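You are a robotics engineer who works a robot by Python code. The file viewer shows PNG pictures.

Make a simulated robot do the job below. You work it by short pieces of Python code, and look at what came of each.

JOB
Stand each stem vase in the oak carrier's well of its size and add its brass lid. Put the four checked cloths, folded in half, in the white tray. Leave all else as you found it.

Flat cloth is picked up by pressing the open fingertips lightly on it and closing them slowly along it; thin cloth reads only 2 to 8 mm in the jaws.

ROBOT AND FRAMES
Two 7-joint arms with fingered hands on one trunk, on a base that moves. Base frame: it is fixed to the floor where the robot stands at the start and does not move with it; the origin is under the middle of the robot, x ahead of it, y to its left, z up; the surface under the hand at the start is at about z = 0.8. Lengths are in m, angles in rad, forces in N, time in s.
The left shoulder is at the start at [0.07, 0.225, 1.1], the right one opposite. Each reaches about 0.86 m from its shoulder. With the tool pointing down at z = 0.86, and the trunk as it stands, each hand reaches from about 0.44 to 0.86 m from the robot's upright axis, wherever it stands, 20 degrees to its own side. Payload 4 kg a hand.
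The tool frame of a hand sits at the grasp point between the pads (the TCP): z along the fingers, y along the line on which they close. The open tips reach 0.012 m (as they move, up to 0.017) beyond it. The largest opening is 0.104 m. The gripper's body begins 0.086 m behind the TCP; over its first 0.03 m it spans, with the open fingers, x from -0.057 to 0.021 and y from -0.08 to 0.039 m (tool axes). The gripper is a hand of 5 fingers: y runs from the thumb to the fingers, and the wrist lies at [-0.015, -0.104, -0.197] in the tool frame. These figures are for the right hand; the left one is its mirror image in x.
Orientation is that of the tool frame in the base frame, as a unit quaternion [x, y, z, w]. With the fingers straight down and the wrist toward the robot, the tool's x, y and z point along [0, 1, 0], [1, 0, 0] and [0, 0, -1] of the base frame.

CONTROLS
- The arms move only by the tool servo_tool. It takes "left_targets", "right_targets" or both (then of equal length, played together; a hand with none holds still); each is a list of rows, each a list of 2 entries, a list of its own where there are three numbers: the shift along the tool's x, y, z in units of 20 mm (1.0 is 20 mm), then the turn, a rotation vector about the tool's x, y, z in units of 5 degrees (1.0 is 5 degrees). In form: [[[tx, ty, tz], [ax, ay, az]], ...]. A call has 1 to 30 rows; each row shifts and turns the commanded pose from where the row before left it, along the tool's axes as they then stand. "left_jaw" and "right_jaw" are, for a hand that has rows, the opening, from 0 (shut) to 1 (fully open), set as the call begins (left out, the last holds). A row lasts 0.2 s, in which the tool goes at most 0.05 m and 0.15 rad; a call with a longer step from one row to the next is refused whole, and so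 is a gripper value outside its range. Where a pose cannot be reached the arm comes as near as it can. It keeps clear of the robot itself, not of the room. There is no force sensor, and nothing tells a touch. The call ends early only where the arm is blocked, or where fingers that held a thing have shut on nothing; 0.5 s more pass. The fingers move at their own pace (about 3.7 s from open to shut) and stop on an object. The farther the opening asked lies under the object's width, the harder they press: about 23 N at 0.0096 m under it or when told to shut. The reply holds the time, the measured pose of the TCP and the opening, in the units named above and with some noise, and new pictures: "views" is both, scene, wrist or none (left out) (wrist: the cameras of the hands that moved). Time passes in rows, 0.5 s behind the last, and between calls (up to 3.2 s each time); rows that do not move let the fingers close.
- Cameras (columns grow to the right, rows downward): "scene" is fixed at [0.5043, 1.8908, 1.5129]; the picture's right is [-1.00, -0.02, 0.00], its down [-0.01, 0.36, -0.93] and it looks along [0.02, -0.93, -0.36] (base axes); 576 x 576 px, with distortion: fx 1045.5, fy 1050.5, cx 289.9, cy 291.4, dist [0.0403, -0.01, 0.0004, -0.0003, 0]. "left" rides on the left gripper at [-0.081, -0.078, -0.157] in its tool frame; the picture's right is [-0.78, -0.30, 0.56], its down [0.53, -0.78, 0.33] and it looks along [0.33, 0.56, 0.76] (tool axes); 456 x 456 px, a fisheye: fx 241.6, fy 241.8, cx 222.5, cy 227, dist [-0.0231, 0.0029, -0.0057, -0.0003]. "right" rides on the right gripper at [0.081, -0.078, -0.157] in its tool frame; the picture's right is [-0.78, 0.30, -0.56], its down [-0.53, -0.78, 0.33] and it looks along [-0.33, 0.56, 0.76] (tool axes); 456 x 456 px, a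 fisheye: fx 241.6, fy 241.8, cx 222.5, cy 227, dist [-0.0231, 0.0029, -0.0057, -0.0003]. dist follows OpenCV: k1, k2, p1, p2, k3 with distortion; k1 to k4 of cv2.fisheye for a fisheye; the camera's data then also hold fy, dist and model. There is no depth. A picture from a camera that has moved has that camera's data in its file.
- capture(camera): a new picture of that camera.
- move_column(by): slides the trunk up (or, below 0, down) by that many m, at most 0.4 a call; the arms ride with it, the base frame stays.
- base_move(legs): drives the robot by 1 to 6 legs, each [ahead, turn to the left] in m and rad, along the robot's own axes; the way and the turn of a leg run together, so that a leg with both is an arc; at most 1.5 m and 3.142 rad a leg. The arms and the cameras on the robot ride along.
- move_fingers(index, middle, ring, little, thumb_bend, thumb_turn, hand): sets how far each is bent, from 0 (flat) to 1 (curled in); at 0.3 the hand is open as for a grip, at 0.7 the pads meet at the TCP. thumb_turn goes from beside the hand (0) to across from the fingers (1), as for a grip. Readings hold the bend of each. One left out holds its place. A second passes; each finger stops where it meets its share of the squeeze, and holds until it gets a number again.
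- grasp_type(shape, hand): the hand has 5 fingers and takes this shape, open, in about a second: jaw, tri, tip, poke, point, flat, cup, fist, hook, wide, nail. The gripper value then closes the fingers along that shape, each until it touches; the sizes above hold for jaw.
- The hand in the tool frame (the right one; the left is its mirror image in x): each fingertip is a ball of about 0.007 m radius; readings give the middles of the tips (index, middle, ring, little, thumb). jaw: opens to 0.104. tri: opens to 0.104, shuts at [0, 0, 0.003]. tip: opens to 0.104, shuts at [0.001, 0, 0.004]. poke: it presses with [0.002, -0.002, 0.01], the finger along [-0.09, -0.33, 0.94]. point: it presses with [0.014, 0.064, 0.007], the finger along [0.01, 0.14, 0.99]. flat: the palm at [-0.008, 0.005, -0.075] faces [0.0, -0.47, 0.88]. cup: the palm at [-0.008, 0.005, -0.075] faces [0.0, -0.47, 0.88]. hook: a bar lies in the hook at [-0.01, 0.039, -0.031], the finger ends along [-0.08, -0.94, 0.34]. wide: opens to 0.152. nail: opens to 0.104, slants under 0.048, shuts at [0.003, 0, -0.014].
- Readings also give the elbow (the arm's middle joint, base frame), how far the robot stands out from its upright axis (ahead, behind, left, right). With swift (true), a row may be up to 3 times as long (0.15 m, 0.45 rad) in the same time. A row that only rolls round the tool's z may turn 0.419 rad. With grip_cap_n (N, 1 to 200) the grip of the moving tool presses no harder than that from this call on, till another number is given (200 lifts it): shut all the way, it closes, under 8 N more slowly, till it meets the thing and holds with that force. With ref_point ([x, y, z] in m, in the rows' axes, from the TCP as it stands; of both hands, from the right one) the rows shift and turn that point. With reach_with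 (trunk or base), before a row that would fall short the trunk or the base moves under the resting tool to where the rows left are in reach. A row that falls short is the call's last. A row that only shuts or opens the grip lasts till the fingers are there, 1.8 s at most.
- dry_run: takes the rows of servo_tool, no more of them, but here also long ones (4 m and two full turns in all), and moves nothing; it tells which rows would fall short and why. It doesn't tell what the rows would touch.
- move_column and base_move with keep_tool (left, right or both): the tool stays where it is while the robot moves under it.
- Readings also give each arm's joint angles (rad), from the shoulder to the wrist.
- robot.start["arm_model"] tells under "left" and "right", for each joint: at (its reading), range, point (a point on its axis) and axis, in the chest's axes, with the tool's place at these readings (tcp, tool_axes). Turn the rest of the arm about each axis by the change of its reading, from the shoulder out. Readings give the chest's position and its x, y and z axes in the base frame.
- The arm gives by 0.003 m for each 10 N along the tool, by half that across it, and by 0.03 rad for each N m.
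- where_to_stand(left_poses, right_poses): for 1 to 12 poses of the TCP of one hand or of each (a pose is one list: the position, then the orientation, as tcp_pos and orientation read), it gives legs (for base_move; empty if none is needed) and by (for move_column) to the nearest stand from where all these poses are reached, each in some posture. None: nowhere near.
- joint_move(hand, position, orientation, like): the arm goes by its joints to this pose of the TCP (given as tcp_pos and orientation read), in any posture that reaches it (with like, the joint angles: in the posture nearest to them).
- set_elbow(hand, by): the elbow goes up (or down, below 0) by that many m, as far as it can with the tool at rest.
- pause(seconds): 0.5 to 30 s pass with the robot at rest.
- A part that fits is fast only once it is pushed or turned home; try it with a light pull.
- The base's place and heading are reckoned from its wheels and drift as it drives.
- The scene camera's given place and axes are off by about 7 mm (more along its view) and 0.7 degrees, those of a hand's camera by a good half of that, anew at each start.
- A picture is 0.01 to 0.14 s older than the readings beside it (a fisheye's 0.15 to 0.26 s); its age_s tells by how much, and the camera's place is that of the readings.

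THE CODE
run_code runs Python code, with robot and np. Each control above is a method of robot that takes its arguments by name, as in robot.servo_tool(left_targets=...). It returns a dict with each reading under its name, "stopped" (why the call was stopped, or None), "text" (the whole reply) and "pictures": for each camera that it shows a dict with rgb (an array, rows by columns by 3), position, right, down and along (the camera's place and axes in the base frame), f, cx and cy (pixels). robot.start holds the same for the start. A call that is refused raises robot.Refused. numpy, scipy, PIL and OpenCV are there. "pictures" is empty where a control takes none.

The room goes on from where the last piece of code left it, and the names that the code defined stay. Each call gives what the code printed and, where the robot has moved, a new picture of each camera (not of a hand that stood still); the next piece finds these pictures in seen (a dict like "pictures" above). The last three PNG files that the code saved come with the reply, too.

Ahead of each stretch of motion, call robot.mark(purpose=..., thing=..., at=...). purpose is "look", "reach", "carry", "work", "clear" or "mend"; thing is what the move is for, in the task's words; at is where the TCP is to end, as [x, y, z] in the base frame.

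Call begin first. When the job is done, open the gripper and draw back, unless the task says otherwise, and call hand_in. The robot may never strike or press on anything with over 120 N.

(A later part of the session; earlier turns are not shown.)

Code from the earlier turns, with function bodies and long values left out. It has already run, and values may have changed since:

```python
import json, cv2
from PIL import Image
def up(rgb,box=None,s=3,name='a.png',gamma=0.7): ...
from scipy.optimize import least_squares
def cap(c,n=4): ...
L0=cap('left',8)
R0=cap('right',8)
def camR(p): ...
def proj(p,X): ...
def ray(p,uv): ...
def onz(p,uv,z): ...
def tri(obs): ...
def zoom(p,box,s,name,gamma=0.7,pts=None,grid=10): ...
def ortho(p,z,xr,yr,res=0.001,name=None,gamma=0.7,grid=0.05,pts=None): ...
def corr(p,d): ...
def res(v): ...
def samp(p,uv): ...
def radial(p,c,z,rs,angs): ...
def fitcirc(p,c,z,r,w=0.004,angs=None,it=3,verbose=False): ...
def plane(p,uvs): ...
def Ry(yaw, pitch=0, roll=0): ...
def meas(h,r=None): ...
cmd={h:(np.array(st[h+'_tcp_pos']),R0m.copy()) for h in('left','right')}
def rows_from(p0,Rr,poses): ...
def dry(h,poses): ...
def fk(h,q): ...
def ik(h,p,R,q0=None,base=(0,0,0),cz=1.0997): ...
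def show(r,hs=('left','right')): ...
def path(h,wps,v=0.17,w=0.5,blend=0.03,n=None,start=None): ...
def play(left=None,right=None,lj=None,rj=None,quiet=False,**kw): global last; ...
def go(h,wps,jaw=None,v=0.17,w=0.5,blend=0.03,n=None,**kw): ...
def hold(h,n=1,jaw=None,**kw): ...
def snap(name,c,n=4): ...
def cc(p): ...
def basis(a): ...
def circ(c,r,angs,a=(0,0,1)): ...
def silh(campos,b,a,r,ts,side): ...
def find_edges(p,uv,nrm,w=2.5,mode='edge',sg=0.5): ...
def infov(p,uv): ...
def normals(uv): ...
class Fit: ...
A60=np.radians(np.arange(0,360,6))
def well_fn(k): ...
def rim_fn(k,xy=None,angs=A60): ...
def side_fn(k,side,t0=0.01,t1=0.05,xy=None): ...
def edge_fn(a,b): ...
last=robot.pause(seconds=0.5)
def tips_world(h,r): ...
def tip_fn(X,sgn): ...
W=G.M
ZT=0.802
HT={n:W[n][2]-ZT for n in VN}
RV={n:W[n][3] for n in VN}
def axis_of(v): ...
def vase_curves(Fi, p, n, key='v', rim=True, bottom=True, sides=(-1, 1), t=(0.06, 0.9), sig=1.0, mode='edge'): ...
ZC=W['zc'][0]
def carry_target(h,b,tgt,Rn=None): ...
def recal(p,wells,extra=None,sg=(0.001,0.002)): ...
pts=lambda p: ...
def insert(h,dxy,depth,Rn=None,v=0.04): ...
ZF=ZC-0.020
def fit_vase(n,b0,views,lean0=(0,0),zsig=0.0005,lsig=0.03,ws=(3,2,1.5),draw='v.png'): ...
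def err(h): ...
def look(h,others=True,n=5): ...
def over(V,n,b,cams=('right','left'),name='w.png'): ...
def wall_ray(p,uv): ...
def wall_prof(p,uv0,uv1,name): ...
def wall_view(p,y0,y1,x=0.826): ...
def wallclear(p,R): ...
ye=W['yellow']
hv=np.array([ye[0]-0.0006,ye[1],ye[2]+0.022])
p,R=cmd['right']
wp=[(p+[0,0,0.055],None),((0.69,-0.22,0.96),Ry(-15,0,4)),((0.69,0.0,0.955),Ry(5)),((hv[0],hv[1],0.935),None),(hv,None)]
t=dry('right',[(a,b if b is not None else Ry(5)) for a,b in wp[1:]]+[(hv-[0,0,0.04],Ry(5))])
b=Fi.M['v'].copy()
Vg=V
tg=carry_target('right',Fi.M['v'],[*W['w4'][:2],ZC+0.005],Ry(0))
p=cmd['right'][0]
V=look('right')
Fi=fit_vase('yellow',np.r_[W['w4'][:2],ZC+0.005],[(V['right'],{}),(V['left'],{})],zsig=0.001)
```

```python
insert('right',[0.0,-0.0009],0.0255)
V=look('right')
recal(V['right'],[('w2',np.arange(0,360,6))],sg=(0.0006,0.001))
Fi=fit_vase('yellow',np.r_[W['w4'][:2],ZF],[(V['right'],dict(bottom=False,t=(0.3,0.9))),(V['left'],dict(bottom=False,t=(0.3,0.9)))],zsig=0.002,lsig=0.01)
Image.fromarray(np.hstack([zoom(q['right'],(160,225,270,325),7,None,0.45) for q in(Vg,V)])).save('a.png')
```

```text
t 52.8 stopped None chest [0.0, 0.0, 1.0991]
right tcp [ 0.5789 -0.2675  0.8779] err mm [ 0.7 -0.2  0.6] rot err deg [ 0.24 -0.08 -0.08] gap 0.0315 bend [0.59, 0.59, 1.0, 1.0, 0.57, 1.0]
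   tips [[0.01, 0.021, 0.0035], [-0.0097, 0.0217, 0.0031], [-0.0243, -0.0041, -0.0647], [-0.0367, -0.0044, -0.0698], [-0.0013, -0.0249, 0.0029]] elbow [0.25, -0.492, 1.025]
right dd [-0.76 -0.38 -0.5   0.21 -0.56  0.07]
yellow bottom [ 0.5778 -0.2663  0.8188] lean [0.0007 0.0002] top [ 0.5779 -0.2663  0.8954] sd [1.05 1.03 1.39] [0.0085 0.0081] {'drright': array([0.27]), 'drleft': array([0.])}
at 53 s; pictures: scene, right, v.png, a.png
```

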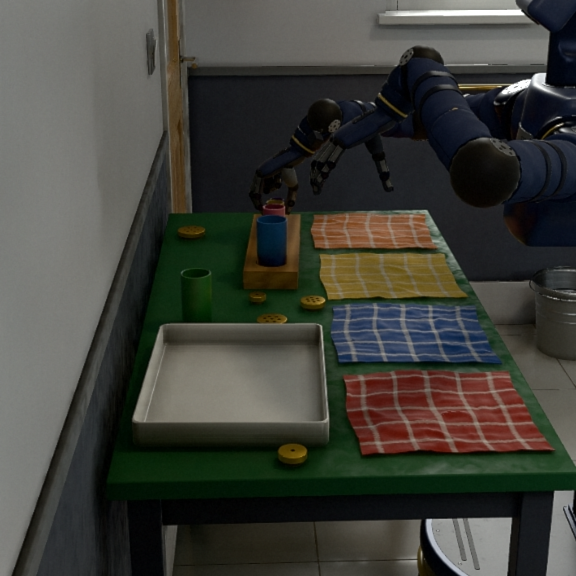

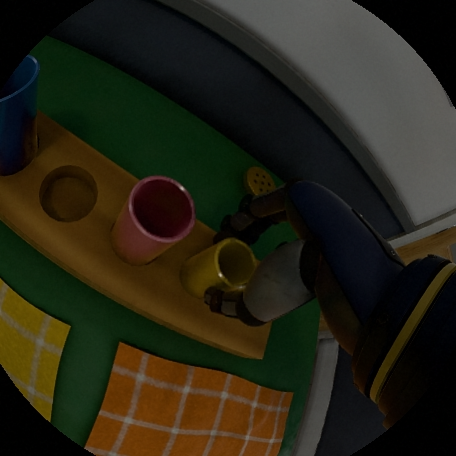

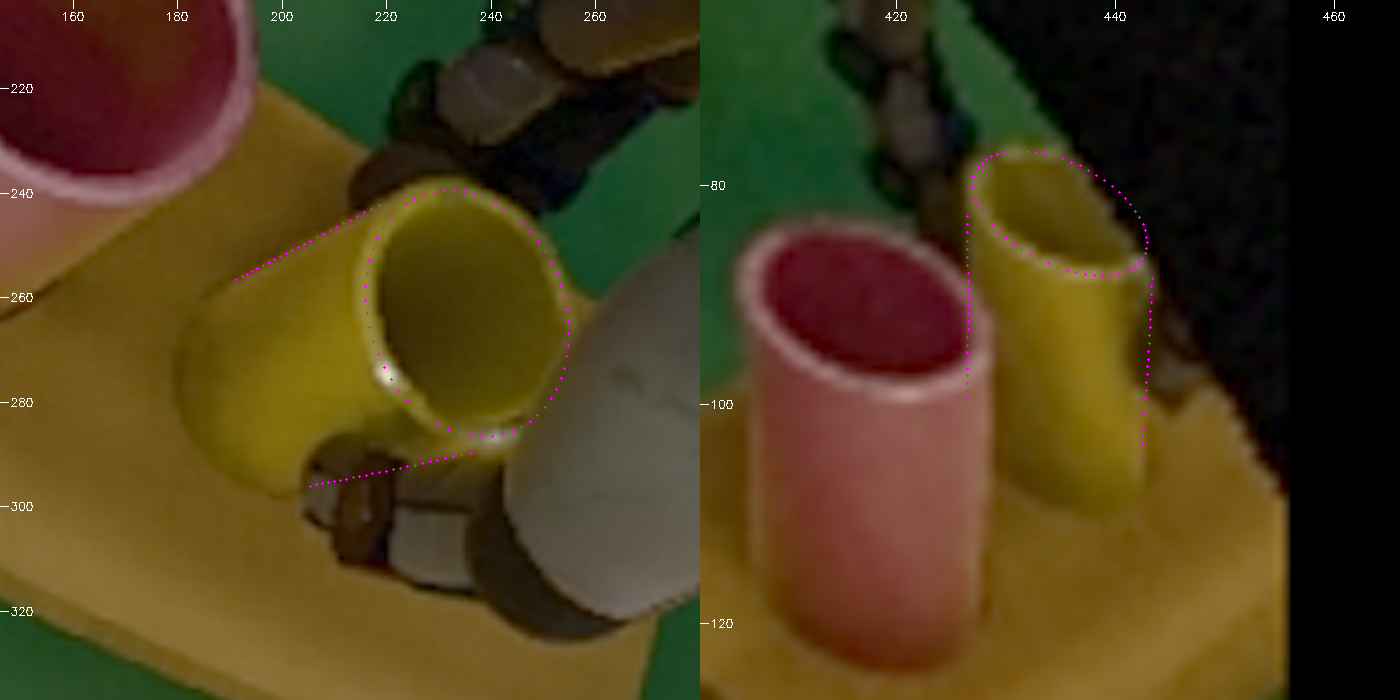

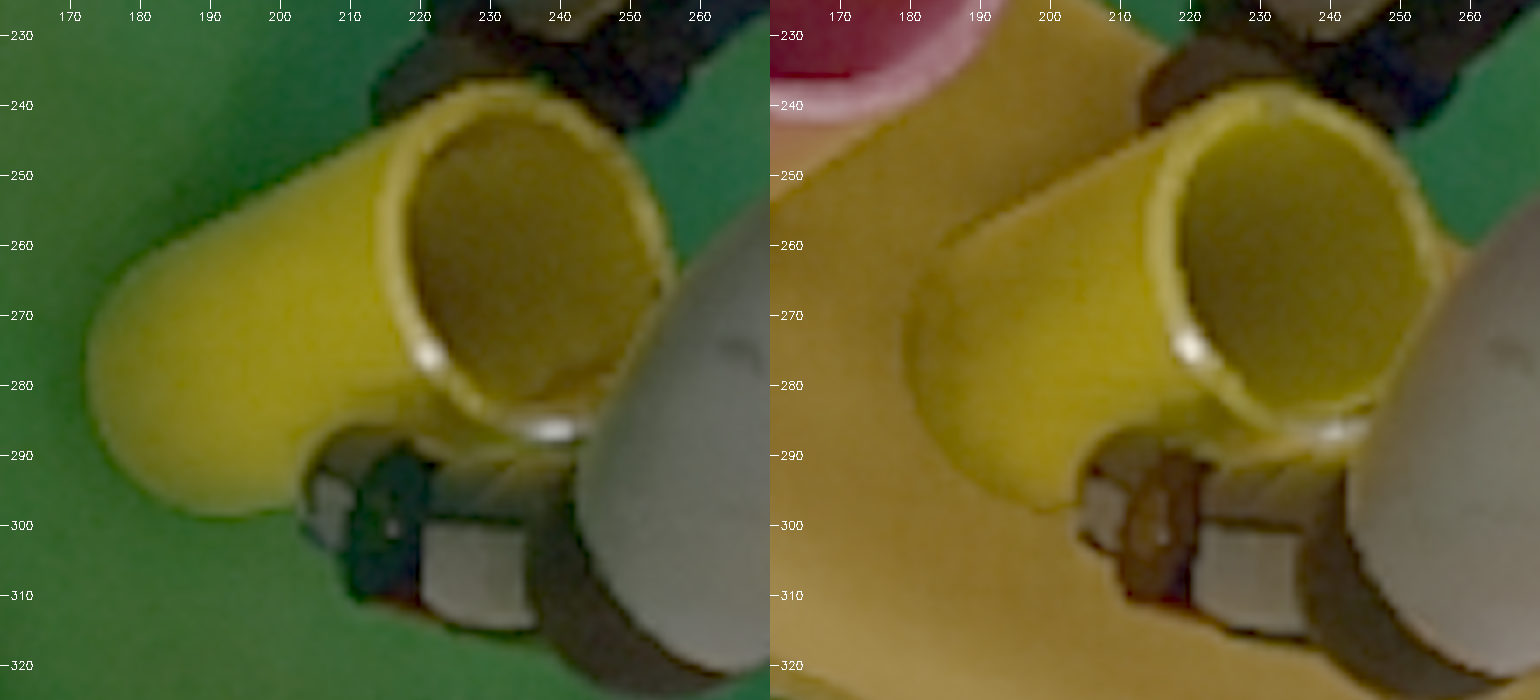

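```python
gr=W['green'];lD=W['lD']
robot.mark(purpose='clear',thing='yellow stem vase',at=[0.578,-0.267,0.935])
p,R=cmd['right']
play(right=[(p,R)],rj=0.5)
robot.mark(purpose='reach',thing='green stem vase',at=[gr[0],gr[1],gr[2]-0.014])
last=robot.grasp_type(shape='tri',hand='left')
hvD=np.array([lD[0]-0.012,lD[1],0.865]);hvG=np.array([gr[0]-0.0005,gr[1],gr[2]+0.024])
print(wallclear(hvD,Ry(-20)))
pr=path('right',[(p+[0,0,0.06],None),((0.70,-0.30,0.935),Ry(-16)),(hvD,Ry(-20))],blend=0.03)
pl=path('left',[((hvG[0],hvG[1],0.965),Ry(-5)),(hvG,None)],blend=0.035)
play(left=pl,right=pr,lj=0.64,rj=0.73)
V=look('left')
Fi=fit_vase('green',np.r_[gr[:2],ZT],[(V['left'],{}),(V['scene'],dict(bottom=False,t=(0.3,0.8)))],lsig=0.002)
zoom(V['right'],(130,200,290,340),7,'r.png',0.5)
```

```text
t 54.3 stopped None chest [0.0002, 0.0, 1.099]
right tcp [ 0.5789 -0.2675  0.8774] err mm [ 0.7 -0.2  0.1] rot err deg [ 0.24 -0.08 -0.08] gap 0.0518 bend [0.5, 0.51, 0.97, 0.97, 0.5, 1.0]
   tips [[0.0092, 0.0336, 0.0039], [-0.0089, 0.0323, 0.0036], [-0.0258, -0.0058, -0.0585], [-0.0357, -0.0077, -0.0632], [-0.0014, -0.034, 0.0026]] elbow [0.25, -0.492, 1.024]
[ 37.  40.  43.  37.  56. 102.]
t 58.1 stopped None chest [0.0003, 0.0001, 1.0991]
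left tcp [0.7008 0.1905 0.9226] err mm [0.1 0.1 0. ] rot err deg [-0.08  0.08 -0.19] gap 0.0661 bend [0.44, 0.44, 0.95, 0.96, 0.45, 0.99]
   tips [[-0.0091, 0.0406, 0.0045], [0.0089, 0.0399, 0.0041], [0.0251, -0.0073, -0.0559], [0.0364, -0.008, -0.0613], [-0.0003, -0.0408, 0.0031]] elbow [0.351, 0.4, 1.088]
right tcp [ 0.7526 -0.316   0.8645] err mm [ 0.   0.1 -0.5] rot err deg [ 0.16 -0.03 -0.2 ] gap 0.0767 bend [0.41, 0.41, 0.95, 0.96, 0.4, 0.99]
   tips [[0.0091, 0.0449, 0.0046], [-0.0077, 0.045, 0.004], [-0.0248, -0.0061, -0.0562], [-0.0364, -0.008, -0.0622], [0.0004, -0.0467, 0.0032]] elbow [0.353, -0.383, 1.032]
green bottom [0.701  0.1903 0.8021] lean [-0.0002  0.0002] top [0.7009 0.1904 0.8986] sd [0.23 0.25 0.33] [0.0019 0.0019] {'drleft': array([-0.21]), 'drscene': array([-0.03])}
at 58 s; pictures: scene, right, left, v.png, r.png
```

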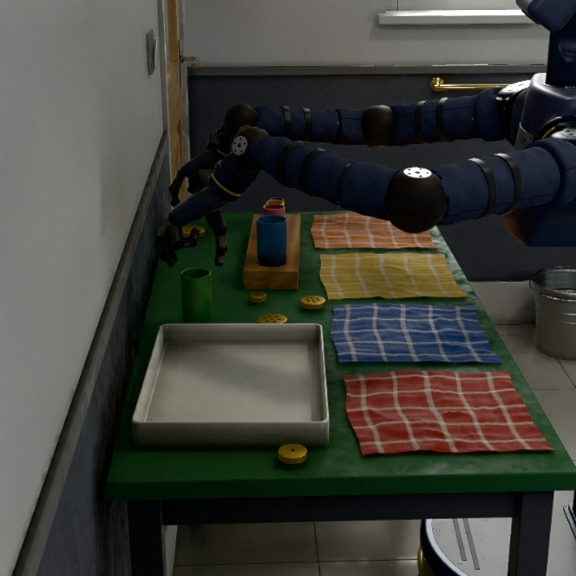

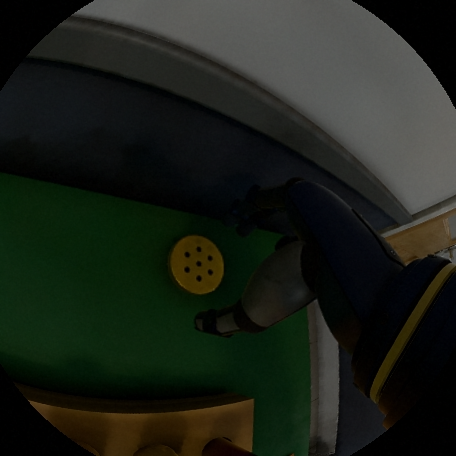

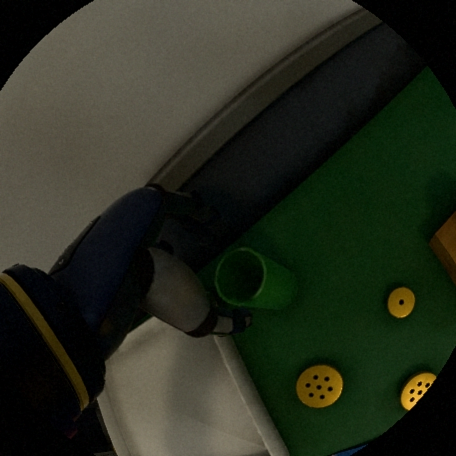

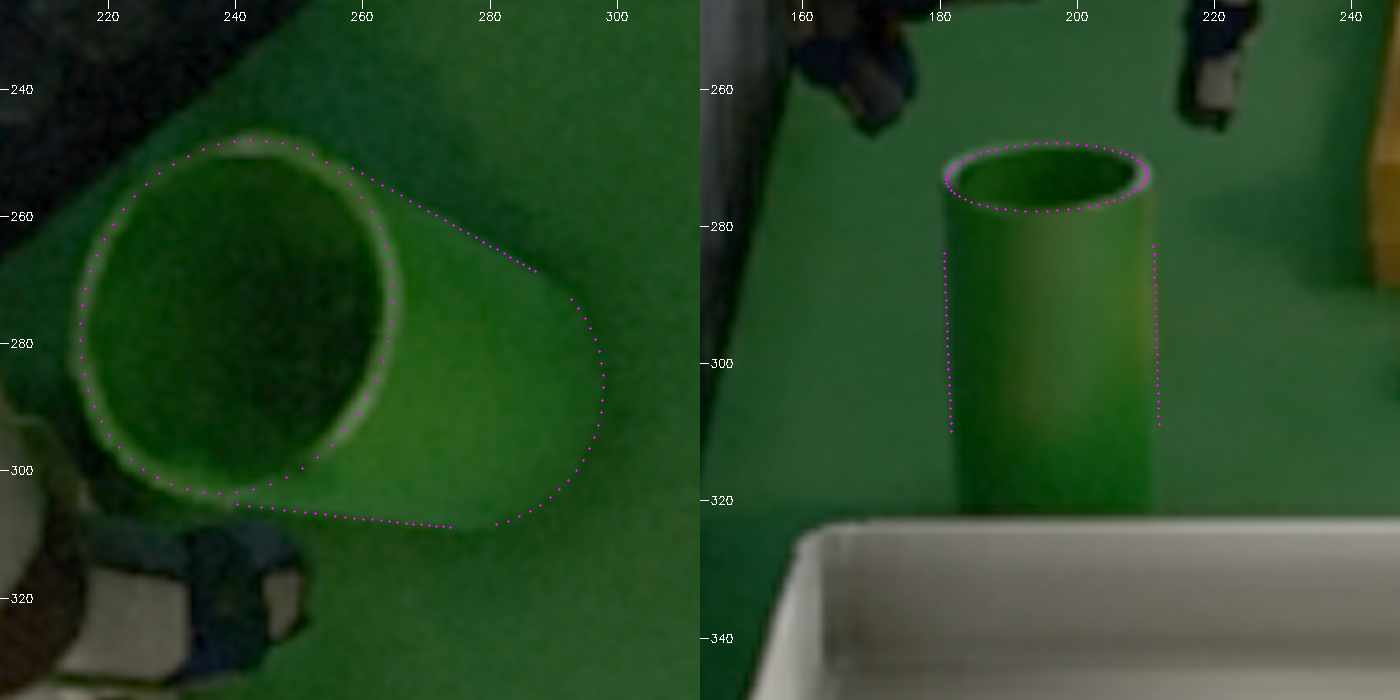

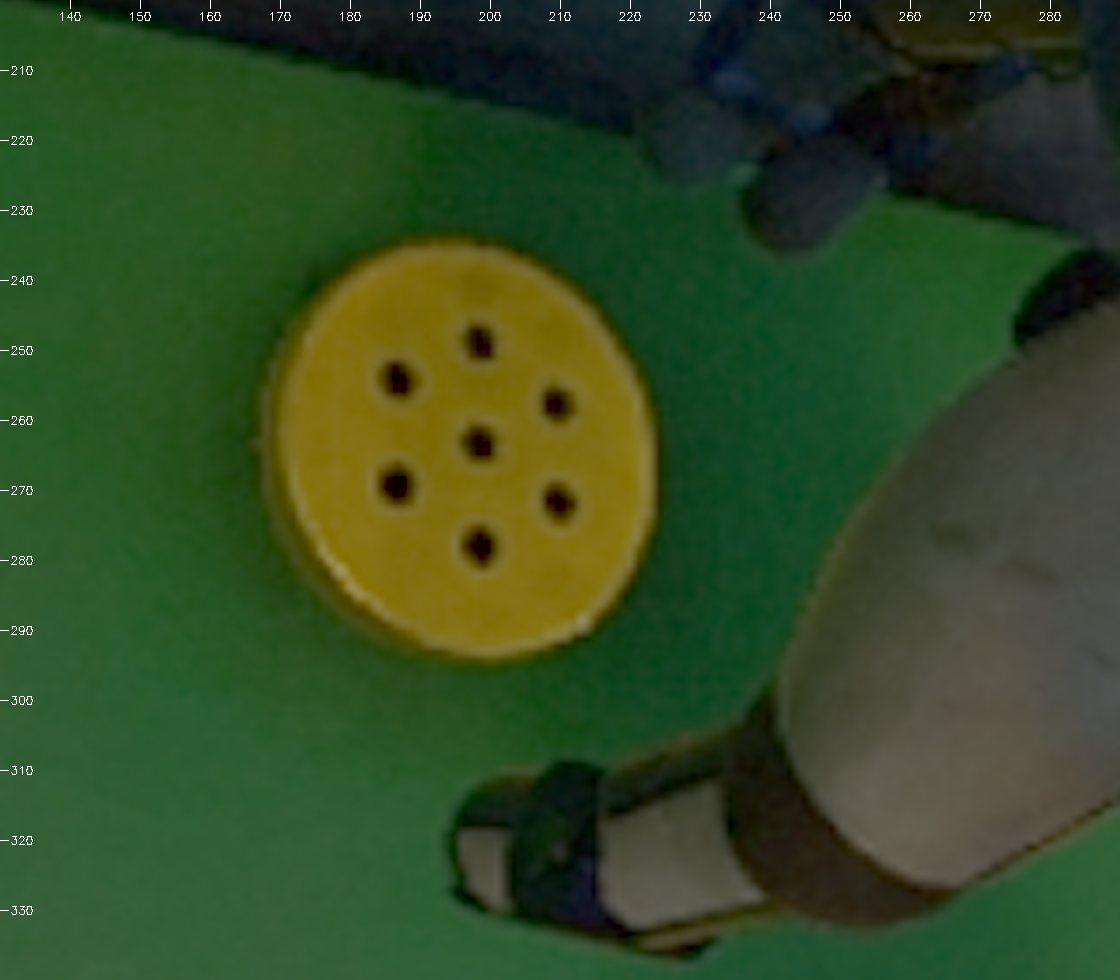

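```python
VD=V
b=Fi.M['v'].copy()
go('left',[((b[0]-0.0003,b[1],ZT+HT['green']-0.0145),None)],v=0.09)
hold('left',1,0.0,grip_cap_n=14)
V=look('left',False);Vg=V
Fi=fit_vase('green',b,[(V['left'],{}),(V['scene'],dict(bottom=False,t=(0.3,0.7)))],draw='a.png',lsig=0.015)
assert np.abs(Fi.M['va']).max()<0.025 and 0.04<last['left_finger_gap']<0.054
tg=carry_target('left',Fi.M['v'],[*W['w2'][:2],ZC+0.005],Ry(-10))
robot.mark(purpose='carry',thing='green stem vase',at=[tg[0],tg[1],tg[2]-0.025])
p=cmd['left'][0]
pl=path('left',[(p+[0,0,0.062],None),((0.665,0.02,p[2]+0.062),Ry(-10)),((0.66,tg[1]+0.003,p[2]+0.062),None),((tg[0],tg[1],p[2]+0.062),None),(tg,None)],v=0.16,blend=0.035)
t=dry('left',pl);print(t[:200]);assert t.startswith('every')
play(left=pl)
V=look('left',False)
Fi=fit_vase('green',np.r_[W['w2'][:2],ZC+0.005],[(V['left'],{})],zsig=0.0005,lsig=0.01)
print('well',W['w2'])
over(V,'green',Fi.M['v'],cams=('left','scene'))
```

```text
t 59.5 stopped None chest [0.0002, 0.0, 1.0991]
left tcp [0.7012 0.1908 0.8837] err mm [ 0.5  0.5 -0.4] rot err deg [ 0.01  0.16 -0.11] gap 0.0661 bend [0.44, 0.44, 0.95, 0.96, 0.45, 0.99]
   tips [[-0.0091, 0.0406, 0.0045], [0.0089, 0.0399, 0.0041], [0.0251, -0.0073, -0.0559], [0.0364, -0.008, -0.0613], [-0.0003, -0.0408, 0.0031]] elbow [0.349, 0.4, 1.069]
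t 61.2 stopped None chest [0.0003, 0.0, 1.0991]
left tcp [0.7012 0.1907 0.8835] err mm [ 0.5  0.4 -0.6] rot err deg [ 0.01  0.16 -0.11] gap 0.0455 bend [0.53, 0.53, 0.99, 1.0, 0.53, 1.0]
   tips [[-0.0094, 0.0294, 0.0034], [0.0089, 0.0302, 0.0038], [0.0236, -0.0067, -0.0613], [0.0357, -0.0084, -0.0676], [-0.0002, -0.0312, 0.0026]] elbow [0.349, 0.4, 1.069]
green bottom [0.7014 0.1907 0.8021] lean [-0.0013 -0.0008] top [0.7012 0.1906 0.8987] sd [0.39 0.41 0.36] [0.0057 0.0053] {'drleft': array([-0.15]), 'drscene': array([-0.02])}
every row is in reach
left fingertips at the last pose, as now bent (base frame): [[0.604, -0.138, 0.921], [0.608, -0.121, 0.921], [0.574, -0.1, 0.986], [0.576, -0.088, 0.992], [0.547, -0.119, 0.922]]
t 65.2 stopped None chest [0.0003, -0.0001, 1.0995]
left tcp [ 0.5769 -0.1244  0.9248] err mm [-0.4  0.3 -0.4] rot err deg [0.18 0.15 0.18] gap 0.0448 bend [0.53, 0.53, 1.0, 1.0, 0.53, 1.0]
   tips [[-0.0094, 0.0294, 0.0034], [0.0091, 0.0288, 0.0044], [0.0251, -0.0058, -0.0648], [0.0365, -0.0047, -0.07], [0.0004, -0.0317, 0.004]] elbow [0.4, 0.208, 1.101]
green bottom [ 0.5762 -0.1244  0.8432] lean [ 0.0054 -0.0002] top [ 0.5768 -0.1244  0.9398] sd [0.51 0.43 0.49] [0.006  0.0053] {'drleft': array([-0.03])}
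well [ 0.5781 -0.1244  0.0275]
at 65 s; pictures: scene, left, a.png, v.png, w.png
```

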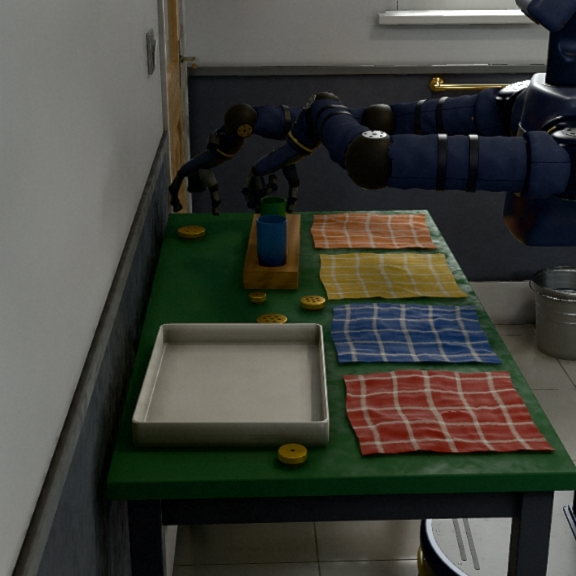

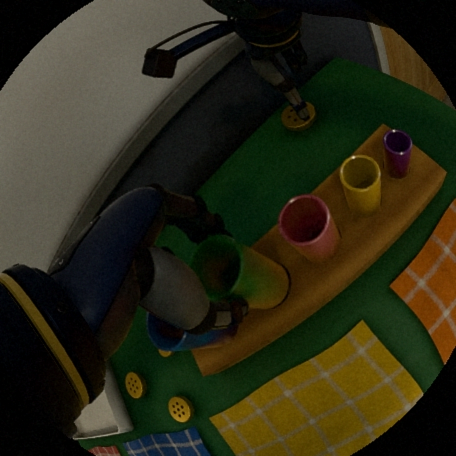

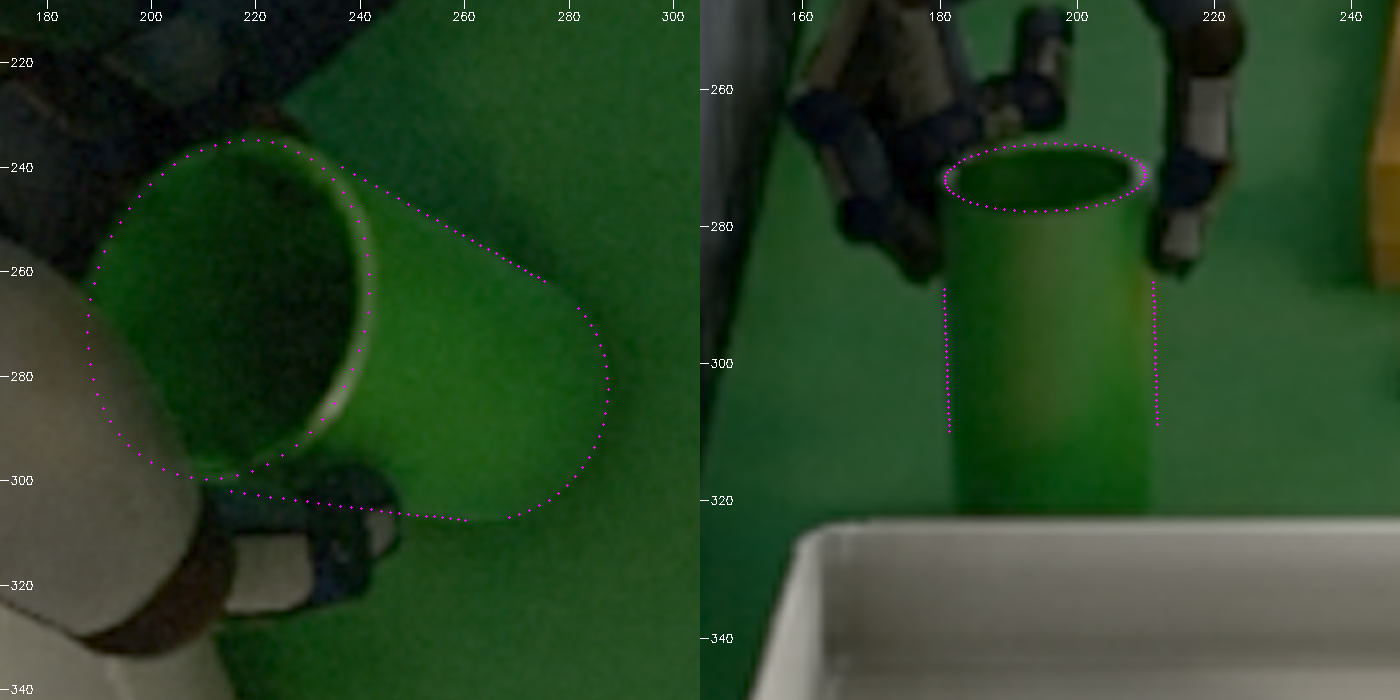

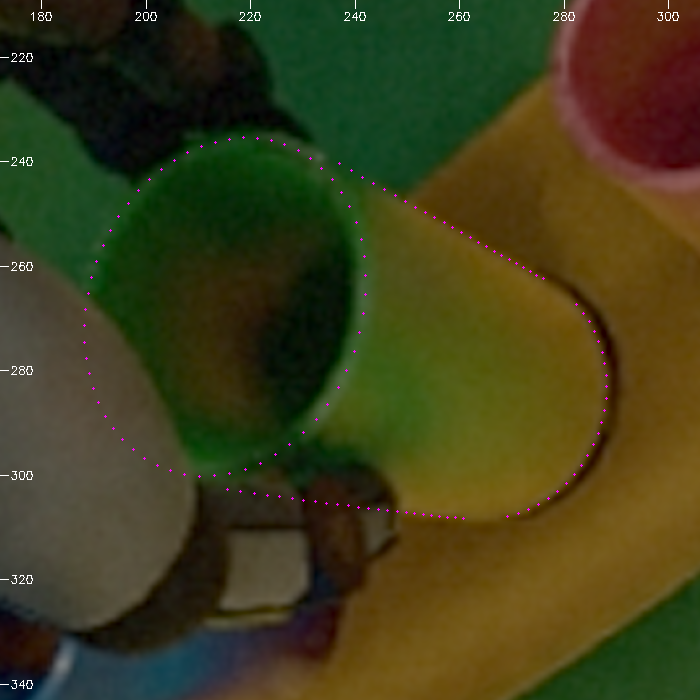

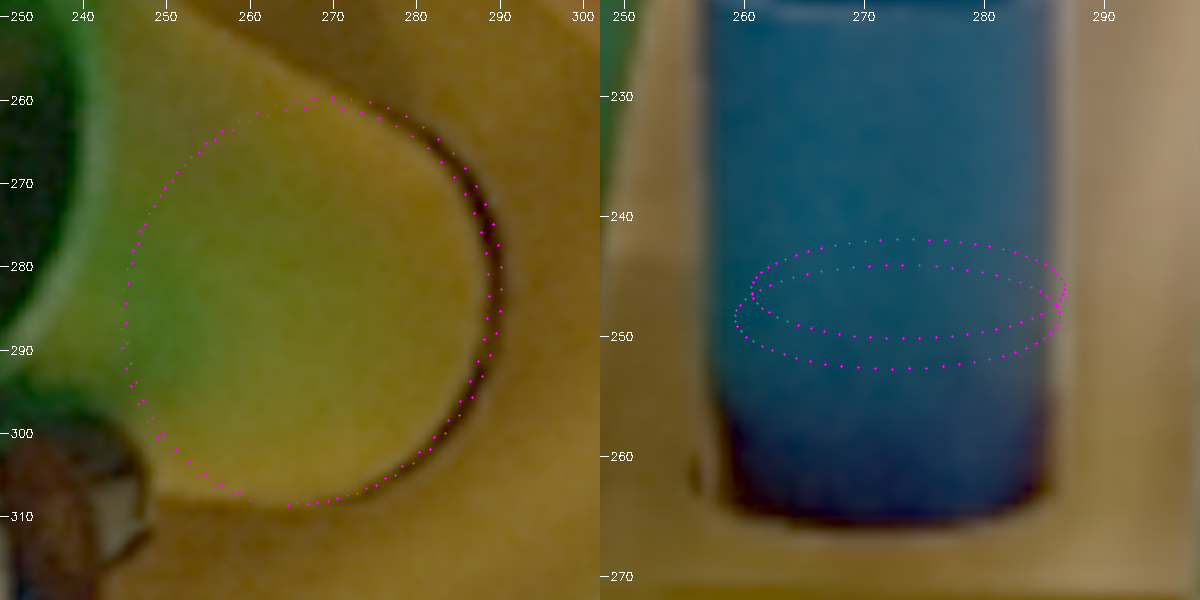

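```python
def recal2(p,edges,wells=(),rims=(),sg=(0.001,0.002)):
    key='dd%d'%id(p)
    Fi=Fit({**{k:W[k] for k in('w1','w2','w3','w4','w5','zc','c1','c2','c3','c4')},key:np.zeros(6)})
    for k,angs in wells: Fi.add(p,(lambda k,angs:lambda M,cp:circ([M[k][0],M[k][1],M['zc'][0]],M[k][2],np.radians(angs)))(k,angs),tag=k)
    for a,b,t0,t1 in edges:
        ts=np.linspace(t0,t1,20);Fi.add(p,(lambda a,b,ts:lambda M,cp:np.c_[np.outer(1-ts,M[a])+np.outer(ts,M[b]),np.full(len(ts),M['zc'][0])])(a,b,ts),sig=1.5,tag=a+b)
    for n,top in rims: Fi.add(p,(lambda n,top:lambda M,cp:circ(top,RV[n]-0.0013,A60))(n,top),'ridge',3,tag=n)
    Fi.pri.append(lambda M:M[key]/np.array([sg[0]]*3+[sg[1]]*3))
    Fi.solve(free=[key],ws=(1.5,1.0));p['dd']=Fi.M[key];print(p['cam'],'dd',np.round(p['dd']*1000,2));Fi.report();return Fi
TOP=dict(blue=np.array([0.5778,-0.0432,0.9243]),pink=np.array([0.5785,-0.1985,0.9048]),yellow=np.array([0.5779,-0.2663,0.8948]),purple=np.array([0.577,-0.3258,0.885]))
Fr=recal2(V['left'],[('c3','c4',0.05,0.3),('c3','c4',0.7,0.95),('c1','c3',0.44,0.5),('c1','c3',0.9,0.98)],rims=[(n,TOP[n]) for n in('pink','yellow','purple')])
Fi=fit_vase('green',np.r_[W['w2'][:2],ZC+0.005],[(V['left'],{})],zsig=0.0005,lsig=0.01)
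d=W['w2'][:2]-Fi.M['v'][:2];print(d)
d=np.clip((d+[0.0014,-0.0002])/2,-0.002,0.002)
insert('left',d,0.0252)
V=look('left',False)
Fi=fit_vase('green',np.r_[W['w2'][:2],ZF],[(V['left'],dict(bottom=False,t=(0.3,0.9)))],zsig=0.001,lsig=0.01)
Image.fromarray(np.hstack([zoom(q['left'],(180,225,300,325),7,None,0.45) for q in(Vg,V)])).save('a.png')
```

```text
left dd [-0.67 -0.85  0.07  0.72 -0.49 -0.72]
c3c4 14 / 20 med 0.33 mad 0.67
c3c4 0 / 20 
c1c3 19 / 20 med 0.03 mad 0.13
c1c3 20 / 20 med 0.04 mad 0.06
pink 20 / 60 med 0.04 mad 0.59
yellow 52 / 60 med -0.10 mad 0.48
purple 18 / 60 med -0.01 mad 0.63
green bottom [ 0.5775 -0.1244  0.8432] lean [ 0.0064 -0.0008] top [ 0.5781 -0.1245  0.9398] sd [0.51 0.43 0.48] [0.006  0.0053] {'drleft': array([-0.02])}
[ 0.0005 -0.    ]
t 67.0 stopped None chest [0.0004, -0.0002, 1.0995]
left tcp [ 0.5786 -0.1249  0.9   ] err mm [ 0.3 -0.  -0. ] rot err deg [0.18 0.15 0.1 ] gap 0.0448 bend [0.53, 0.53, 1.0, 1.0, 0.53, 1.0]
   tips [[-0.0094, 0.0294, 0.0034], [0.0091, 0.0288, 0.0044], [0.0251, -0.0058, -0.0648], [0.0365, -0.0047, -0.07], [0.0004, -0.0317, 0.004]] elbow [0.4, 0.208, 1.087]
green bottom [ 0.5783 -0.1246  0.818 ] lean [ 0.0041 -0.004 ] top [ 0.5787 -0.1249  0.9146] sd [1.03 0.78 0.89] [0.0085 0.0075] {'drleft': array([-0.08])}
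at 67 s; pictures: scene, left, v.png, a.png
```

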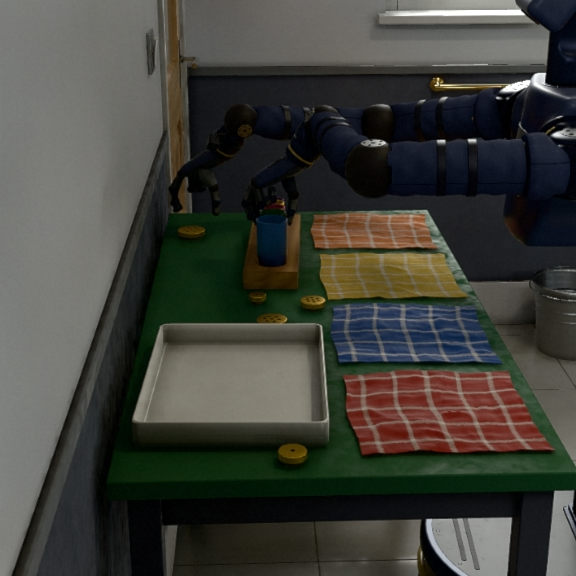

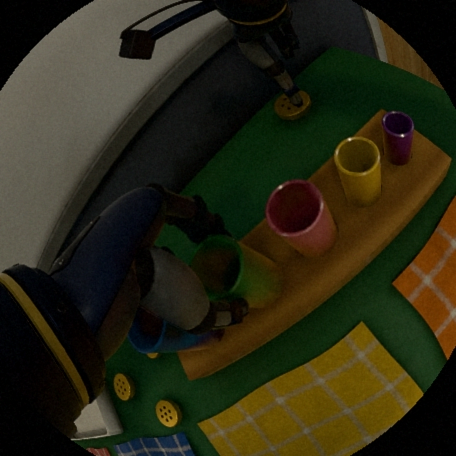

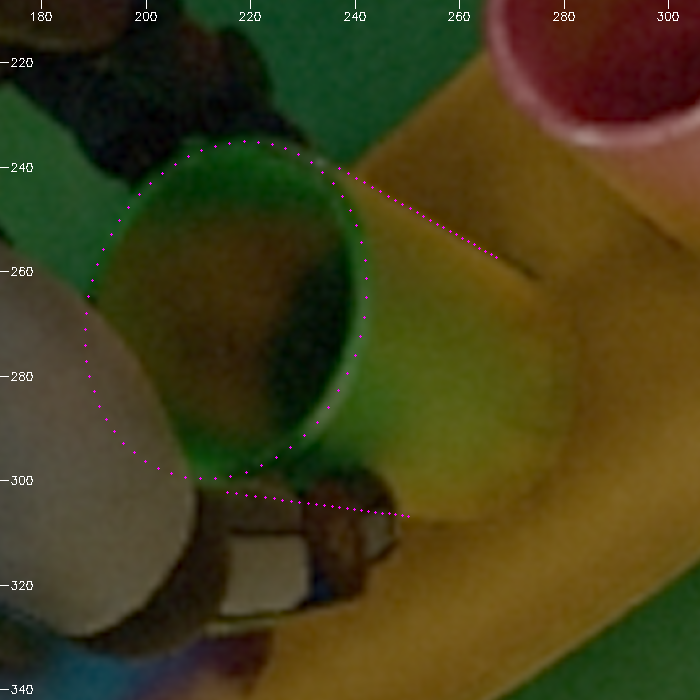

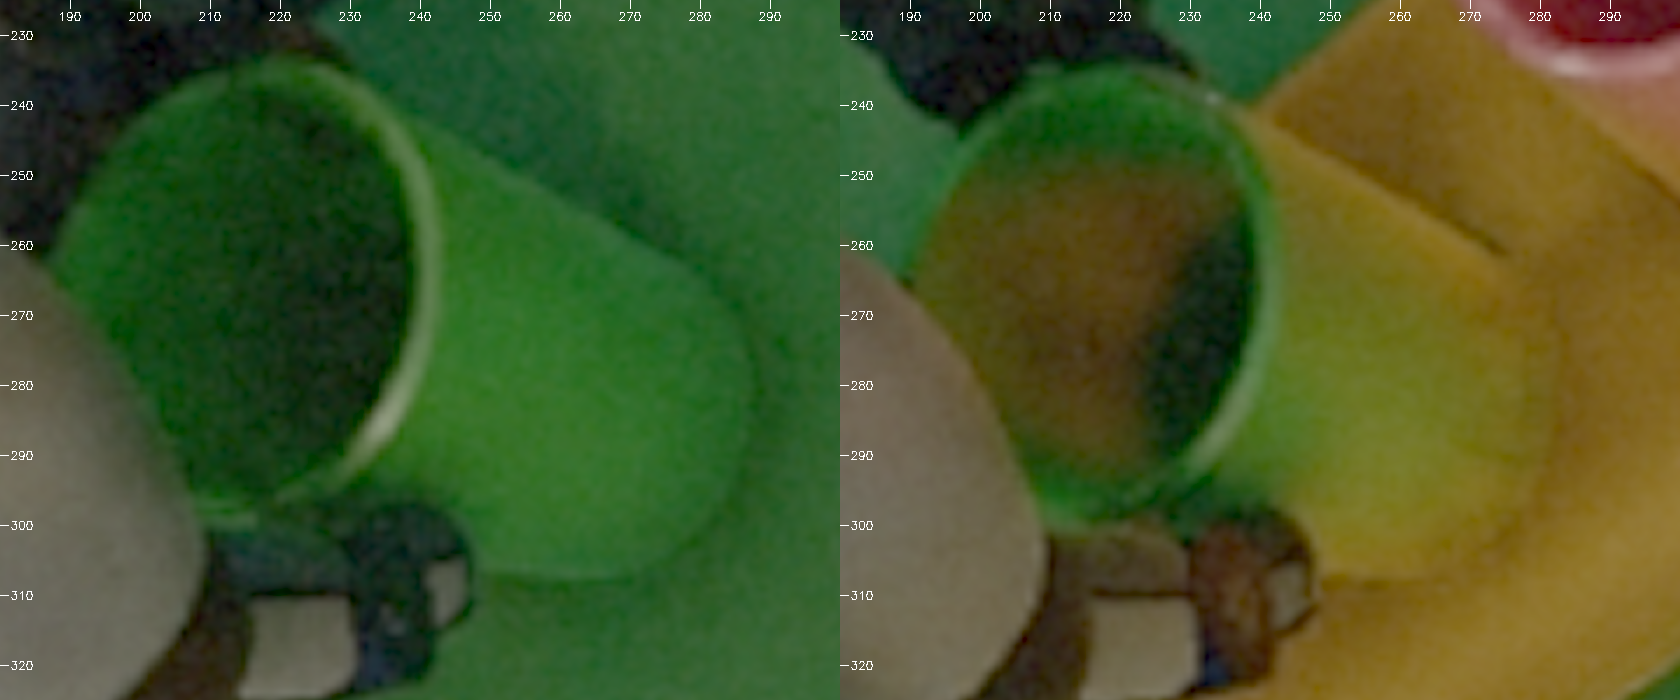

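```python
lC=W['lC'];ZL=0.8177
robot.mark(purpose='clear',thing='green stem vase',at=[0.578,-0.125,0.96])
p,R=cmd['left']
play(left=[(p,R)],lj=0.655)
robot.mark(purpose='reach',thing='brass lid of the green vase',at=[lC[0],lC[1],0.8165])
go('left',[(p+[0,0,0.066],None),((0.572,0.04,0.966),None),((lC[0],lC[1],0.92),None),((lC[0],lC[1],0.85),None)],v=0.18,blend=0.035)
V=look('left')
RL=dict(blue=0.0308,green=0.0272,pink=0.0237,yellow=0.0202,purple=0.0167)
def holes(p,c,r,ang=None):
    """dark hole centres on a lid whose top centre is about c"""
    q=cc(p);u=proj(q,c)[0];poly=proj(q,circ(c,r*0.82,A60))
    s=6;x0,y0=(poly.min(0)-3).astype(int);x1,y1=(poly.max(0)+4).astype(int)
    im=zoom(p,(x0,y0,x1,y1),s,None,1.0,grid=0).astype(float)[:,:,0]
    m=np.zeros(im.shape,np.uint8);cv2.fillPoly(m,[np.round((poly-[x0,y0])*s).astype(np.int32)],1)
    med=np.median(im[m>0]);dk=np.clip(0.75*med-im,0,None)*m
    n,lab=cv2.connectedComponents((dk>0).astype(np.uint8));out=[]
    for k in range(1,n):
        w=dk*(lab==k)
        if (lab==k).sum()>s*s*1.5 and (lab==k).sum()<s*s*60 and w.max()>0.15*med:
            yy,xx=np.indices(w.shape);out.append([x0+(w*xx).sum()/w.sum()/s,y0+(w*yy).sum()/w.sum()/s])
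    return np.array(out)
for p,c,n in((V['left'],lC,'green'),(V['right'],lD,'blue'),(VD['left'],lC,'green'),(L0,lC,'green'),(R0,lD,'blue')):
    h=holes(p,c,RL[n]);X=onz(cc(p),h,ZL);m=X.mean(0);print(len(h),m,np.round(np.linalg.norm(X-m,axis=1)*1000,2),np.round(np.degrees(np.arctan2(*(X-m)[:,[1,0]].T))%60,1))
zoom(V['left'],(180,210,330,340),8,'l.png',0.5)
zoom(V['scene'],(235,185,330,335),7,'s.png',0.5)
```

```text
t 68.5 stopped None chest [0.0003, -0.0001, 1.0995]
left tcp [ 0.5788 -0.125   0.8999] err mm [ 0.5 -0.1 -0.1] rot err deg [0.18 0.15 0.1 ] gap 0.0689 bend [0.44, 0.43, 0.96, 0.97, 0.44, 0.99]
   tips [[-0.009, 0.0413, 0.0045], [0.0086, 0.0411, 0.0043], [0.0245, -0.0052, -0.0565], [0.0359, -0.009, -0.0626], [-0.0004, -0.0417, 0.0036]] elbow [0.4, 0.208, 1.087]
t 71.9 stopped None chest [0.0002, 0.0001, 1.1022]
left tcp [0.5697 0.198  0.8498] err mm [-0.2  0.5 -0.2] rot err deg [0.18 0.15 0.1 ] gap 0.0689 bend [0.44, 0.43, 0.95, 0.96, 0.44, 0.99]
   tips [[-0.009, 0.0413, 0.0045], [0.0086, 0.0411, 0.0043], [0.0244, -0.0072, -0.0553], [0.0361, -0.0087, -0.0615], [-0.0004, -0.0417, 0.0036]] elbow [0.28, 0.476, 1.056]
7 [0.5693 0.1971 0.8177] [12.56 12.62 12.61  0.08 12.73 12.56 12.6 ] [52.2 52.  51.7 33.8 52.  52.1 51.8]
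7 [ 0.7657 -0.3181  0.8177] [14.86 14.73 14.63  0.02 14.68 14.7  14.8 ] [ 2.9  2.6  2.7 15.5  3.   2.7  2.8]
7 [0.5705 0.1978 0.8177] [12.66 12.7  12.74  0.05 12.73 12.68 12.71] [52.1 52.1 51.7 52.9 51.8 51.9 52.4]
7 [0.5704 0.1978 0.8177] [13.08 12.67 12.91  0.36 12.61 12.8  12.81] [51.4 52.  51.2 14.2 51.5 52.4 52.1]
5 [ 0.7693 -0.3187  0.8177] [15.48 10.37  5.49 10.21 15.18] [20.3 12.1 28.2 46.2 43.8]
at 72 s; pictures: scene, left, l.png, s.png
```

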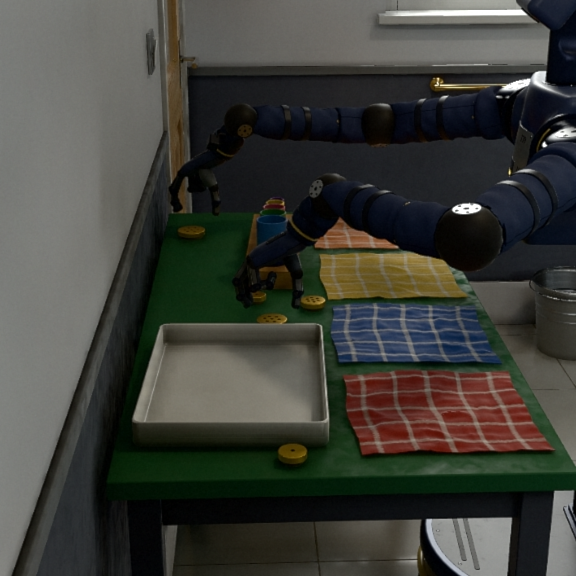

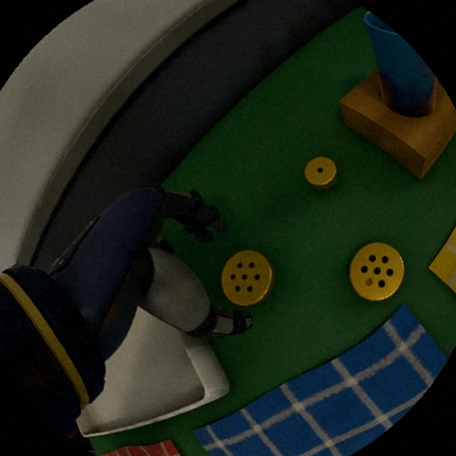

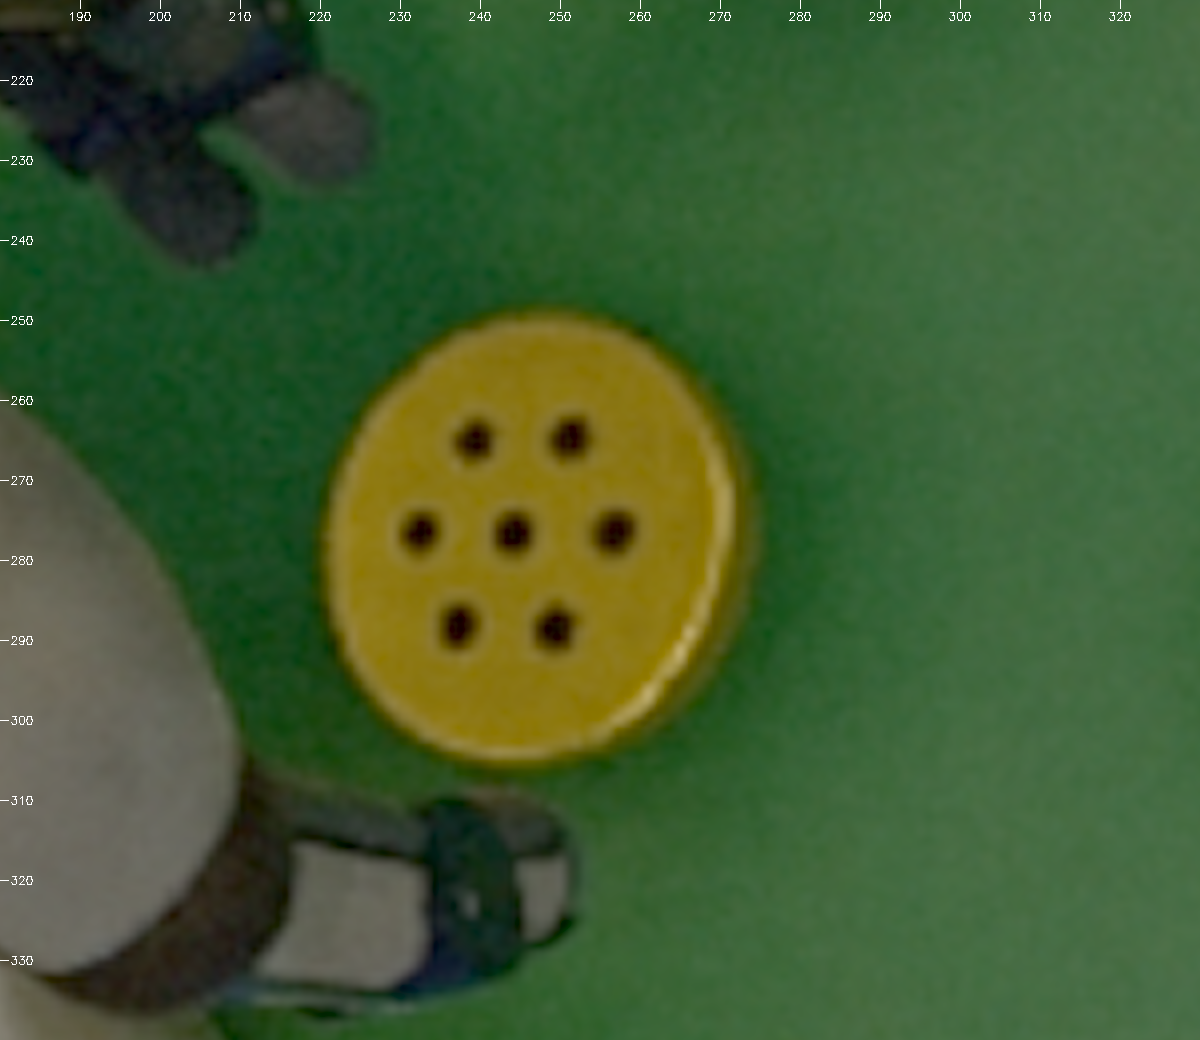

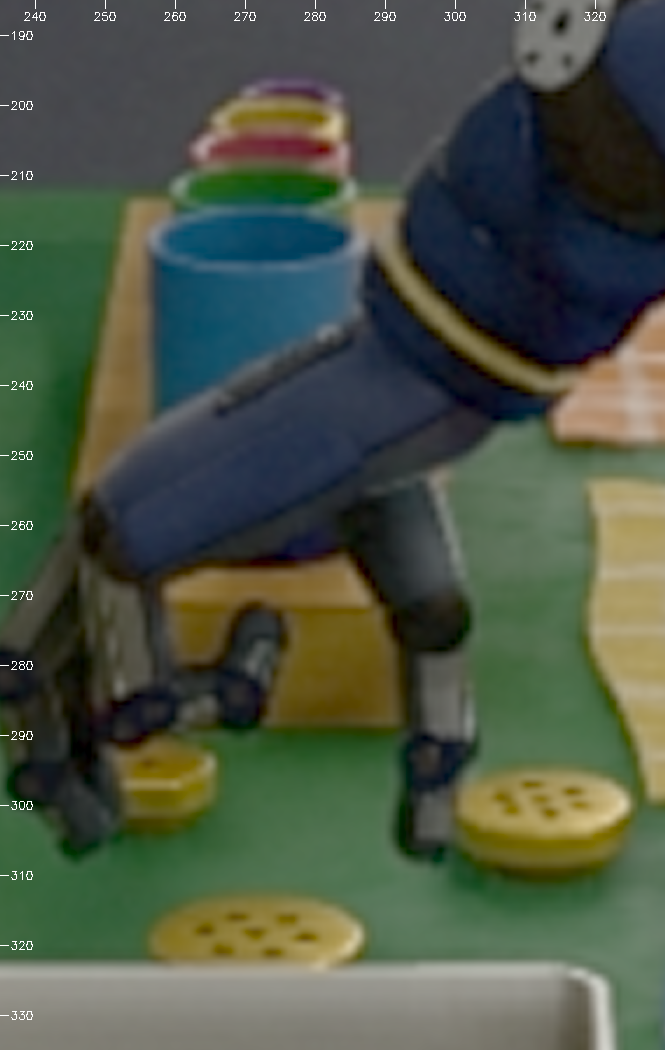

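```python
RH={'green':0.01261,'blue':0.01473}
def lid_pose(p,n,c0,zsig=0.001,lsig=0.05):
    q=cc(p);h=holes(p,c0,RL[n]);X=onz(q,h,c0[2])
    if n in RH:
        # centre hole: the one whose neighbours lie at the ring radius
        sc=[np.sum(np.abs(np.linalg.norm(X-x,axis=1)-RH[n])<0.002)-np.linalg.norm(x-c0)*20 for x in X];k=int(np.argmax(sc));m=X[k]
        ring=[i for i in range(len(X)) if abs(np.linalg.norm(X[i]-m)-RH[n])<0.002]
        an=np.arctan2(*(X[ring]-m)[:,[1,0]].T);a0=np.angle(np.exp(6j*an).mean())/6;idx=np.round((an-a0)/(np.pi/3))
        def f(v):
            P=np.vstack([v[:3],circ(v[:3],RH[n],v[5]+idx*np.pi/3,axis_of(v[3:5]))])
            return np.r_[(proj(q,P)-h[[k]+ring]).ravel()/0.08,(v[2]-c0[2])/zsig,v[3:5]/lsig]
        s=least_squares(f,np.r_[m,0,0,a0],x_scale=[.001]*3+[.01]*3);sd=np.sqrt(np.diag(np.linalg.inv(s.jac.T@s.jac)))
        print(n,'lid top',s.x[:3],'lean',s.x[3:5],'holes',1+len(ring),'rms px %.2f'%(np.sqrt(np.mean(s.fun[:-3]**2))*0.08),'sd',sd[:5])
        return s.x[:3],s.x[3:5]
    k=np.argmin(np.linalg.norm(X-c0,axis=1));print(n,'lid top',X[k],len(X));return X[k],np.zeros(2)
c,_=lid_pose(V['left'],'green',np.r_[lC[:2],ZL])
go('left',[((c[0],c[1]-0.0002,0.8168),None)],v=0.07)
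Va=look('left',False);c,_=lid_pose(Va['left'],'green',c)
hold('left',1,0.0,grip_cap_n=14)
V=look('left',False);Vg=V;c,ln=lid_pose(V['left'],'green',c)
Image.fromarray(np.hstack([zoom(q['left'],(180,215,290,325),7,None,0.45) for q in(Va,V)])).save('a.png')
zoom(V['scene'],(235,265,330,335),10,'s.png',0.5)
```

```text
green lid top [0.5693 0.1971 0.8175] lean [-0.0065 -0.0001] holes 7 rms px 0.05 sd [0.0003 0.0002 0.0005 0.0083 0.0084]
t 73.2 stopped None chest [0.0002, 0.0001, 1.0995]
left tcp [0.5694 0.1973 0.8171] err mm [0.1 0.4 0.3] rot err deg [0.18 0.15 0.1 ] gap 0.0689 bend [0.44, 0.43, 0.95, 0.96, 0.44, 0.99]
   tips [[-0.009, 0.0413, 0.0045], [0.0086, 0.0411, 0.0043], [0.0244, -0.0072, -0.0553], [0.0361, -0.0087, -0.0615], [-0.0004, -0.0417, 0.0036]] elbow [0.281, 0.474, 1.045]
green lid top [0.5691 0.1971 0.8165] lean [-0.0048  0.0078] holes 7 rms px 0.04 sd [0.0002 0.0002 0.0004 0.0063 0.0064]
t 74.9 stopped None chest [0.0003, -0.0, 1.0995]
left tcp [0.5695 0.1972 0.8174] err mm [0.2 0.3 0.6] rot err deg [0.18 0.15 0.1 ] gap 0.0437 bend [0.54, 0.54, 0.98, 0.99, 0.53, 1.0]
   tips [[-0.009, 0.0286, 0.0043], [0.0092, 0.0284, 0.0037], [0.0254, -0.0066, -0.0593], [0.0364, -0.0086, -0.0662], [-0.0004, -0.032, 0.0023]] elbow [0.281, 0.474, 1.045]
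green lid top [0.5683 0.1975 0.8183] lean [-0.0054  0.0051] holes 7 rms px 0.06 sd [0.0002 0.0002 0.0004 0.0063 0.0063]
at 75 s; pictures: scene, left, a.png, s.png
```

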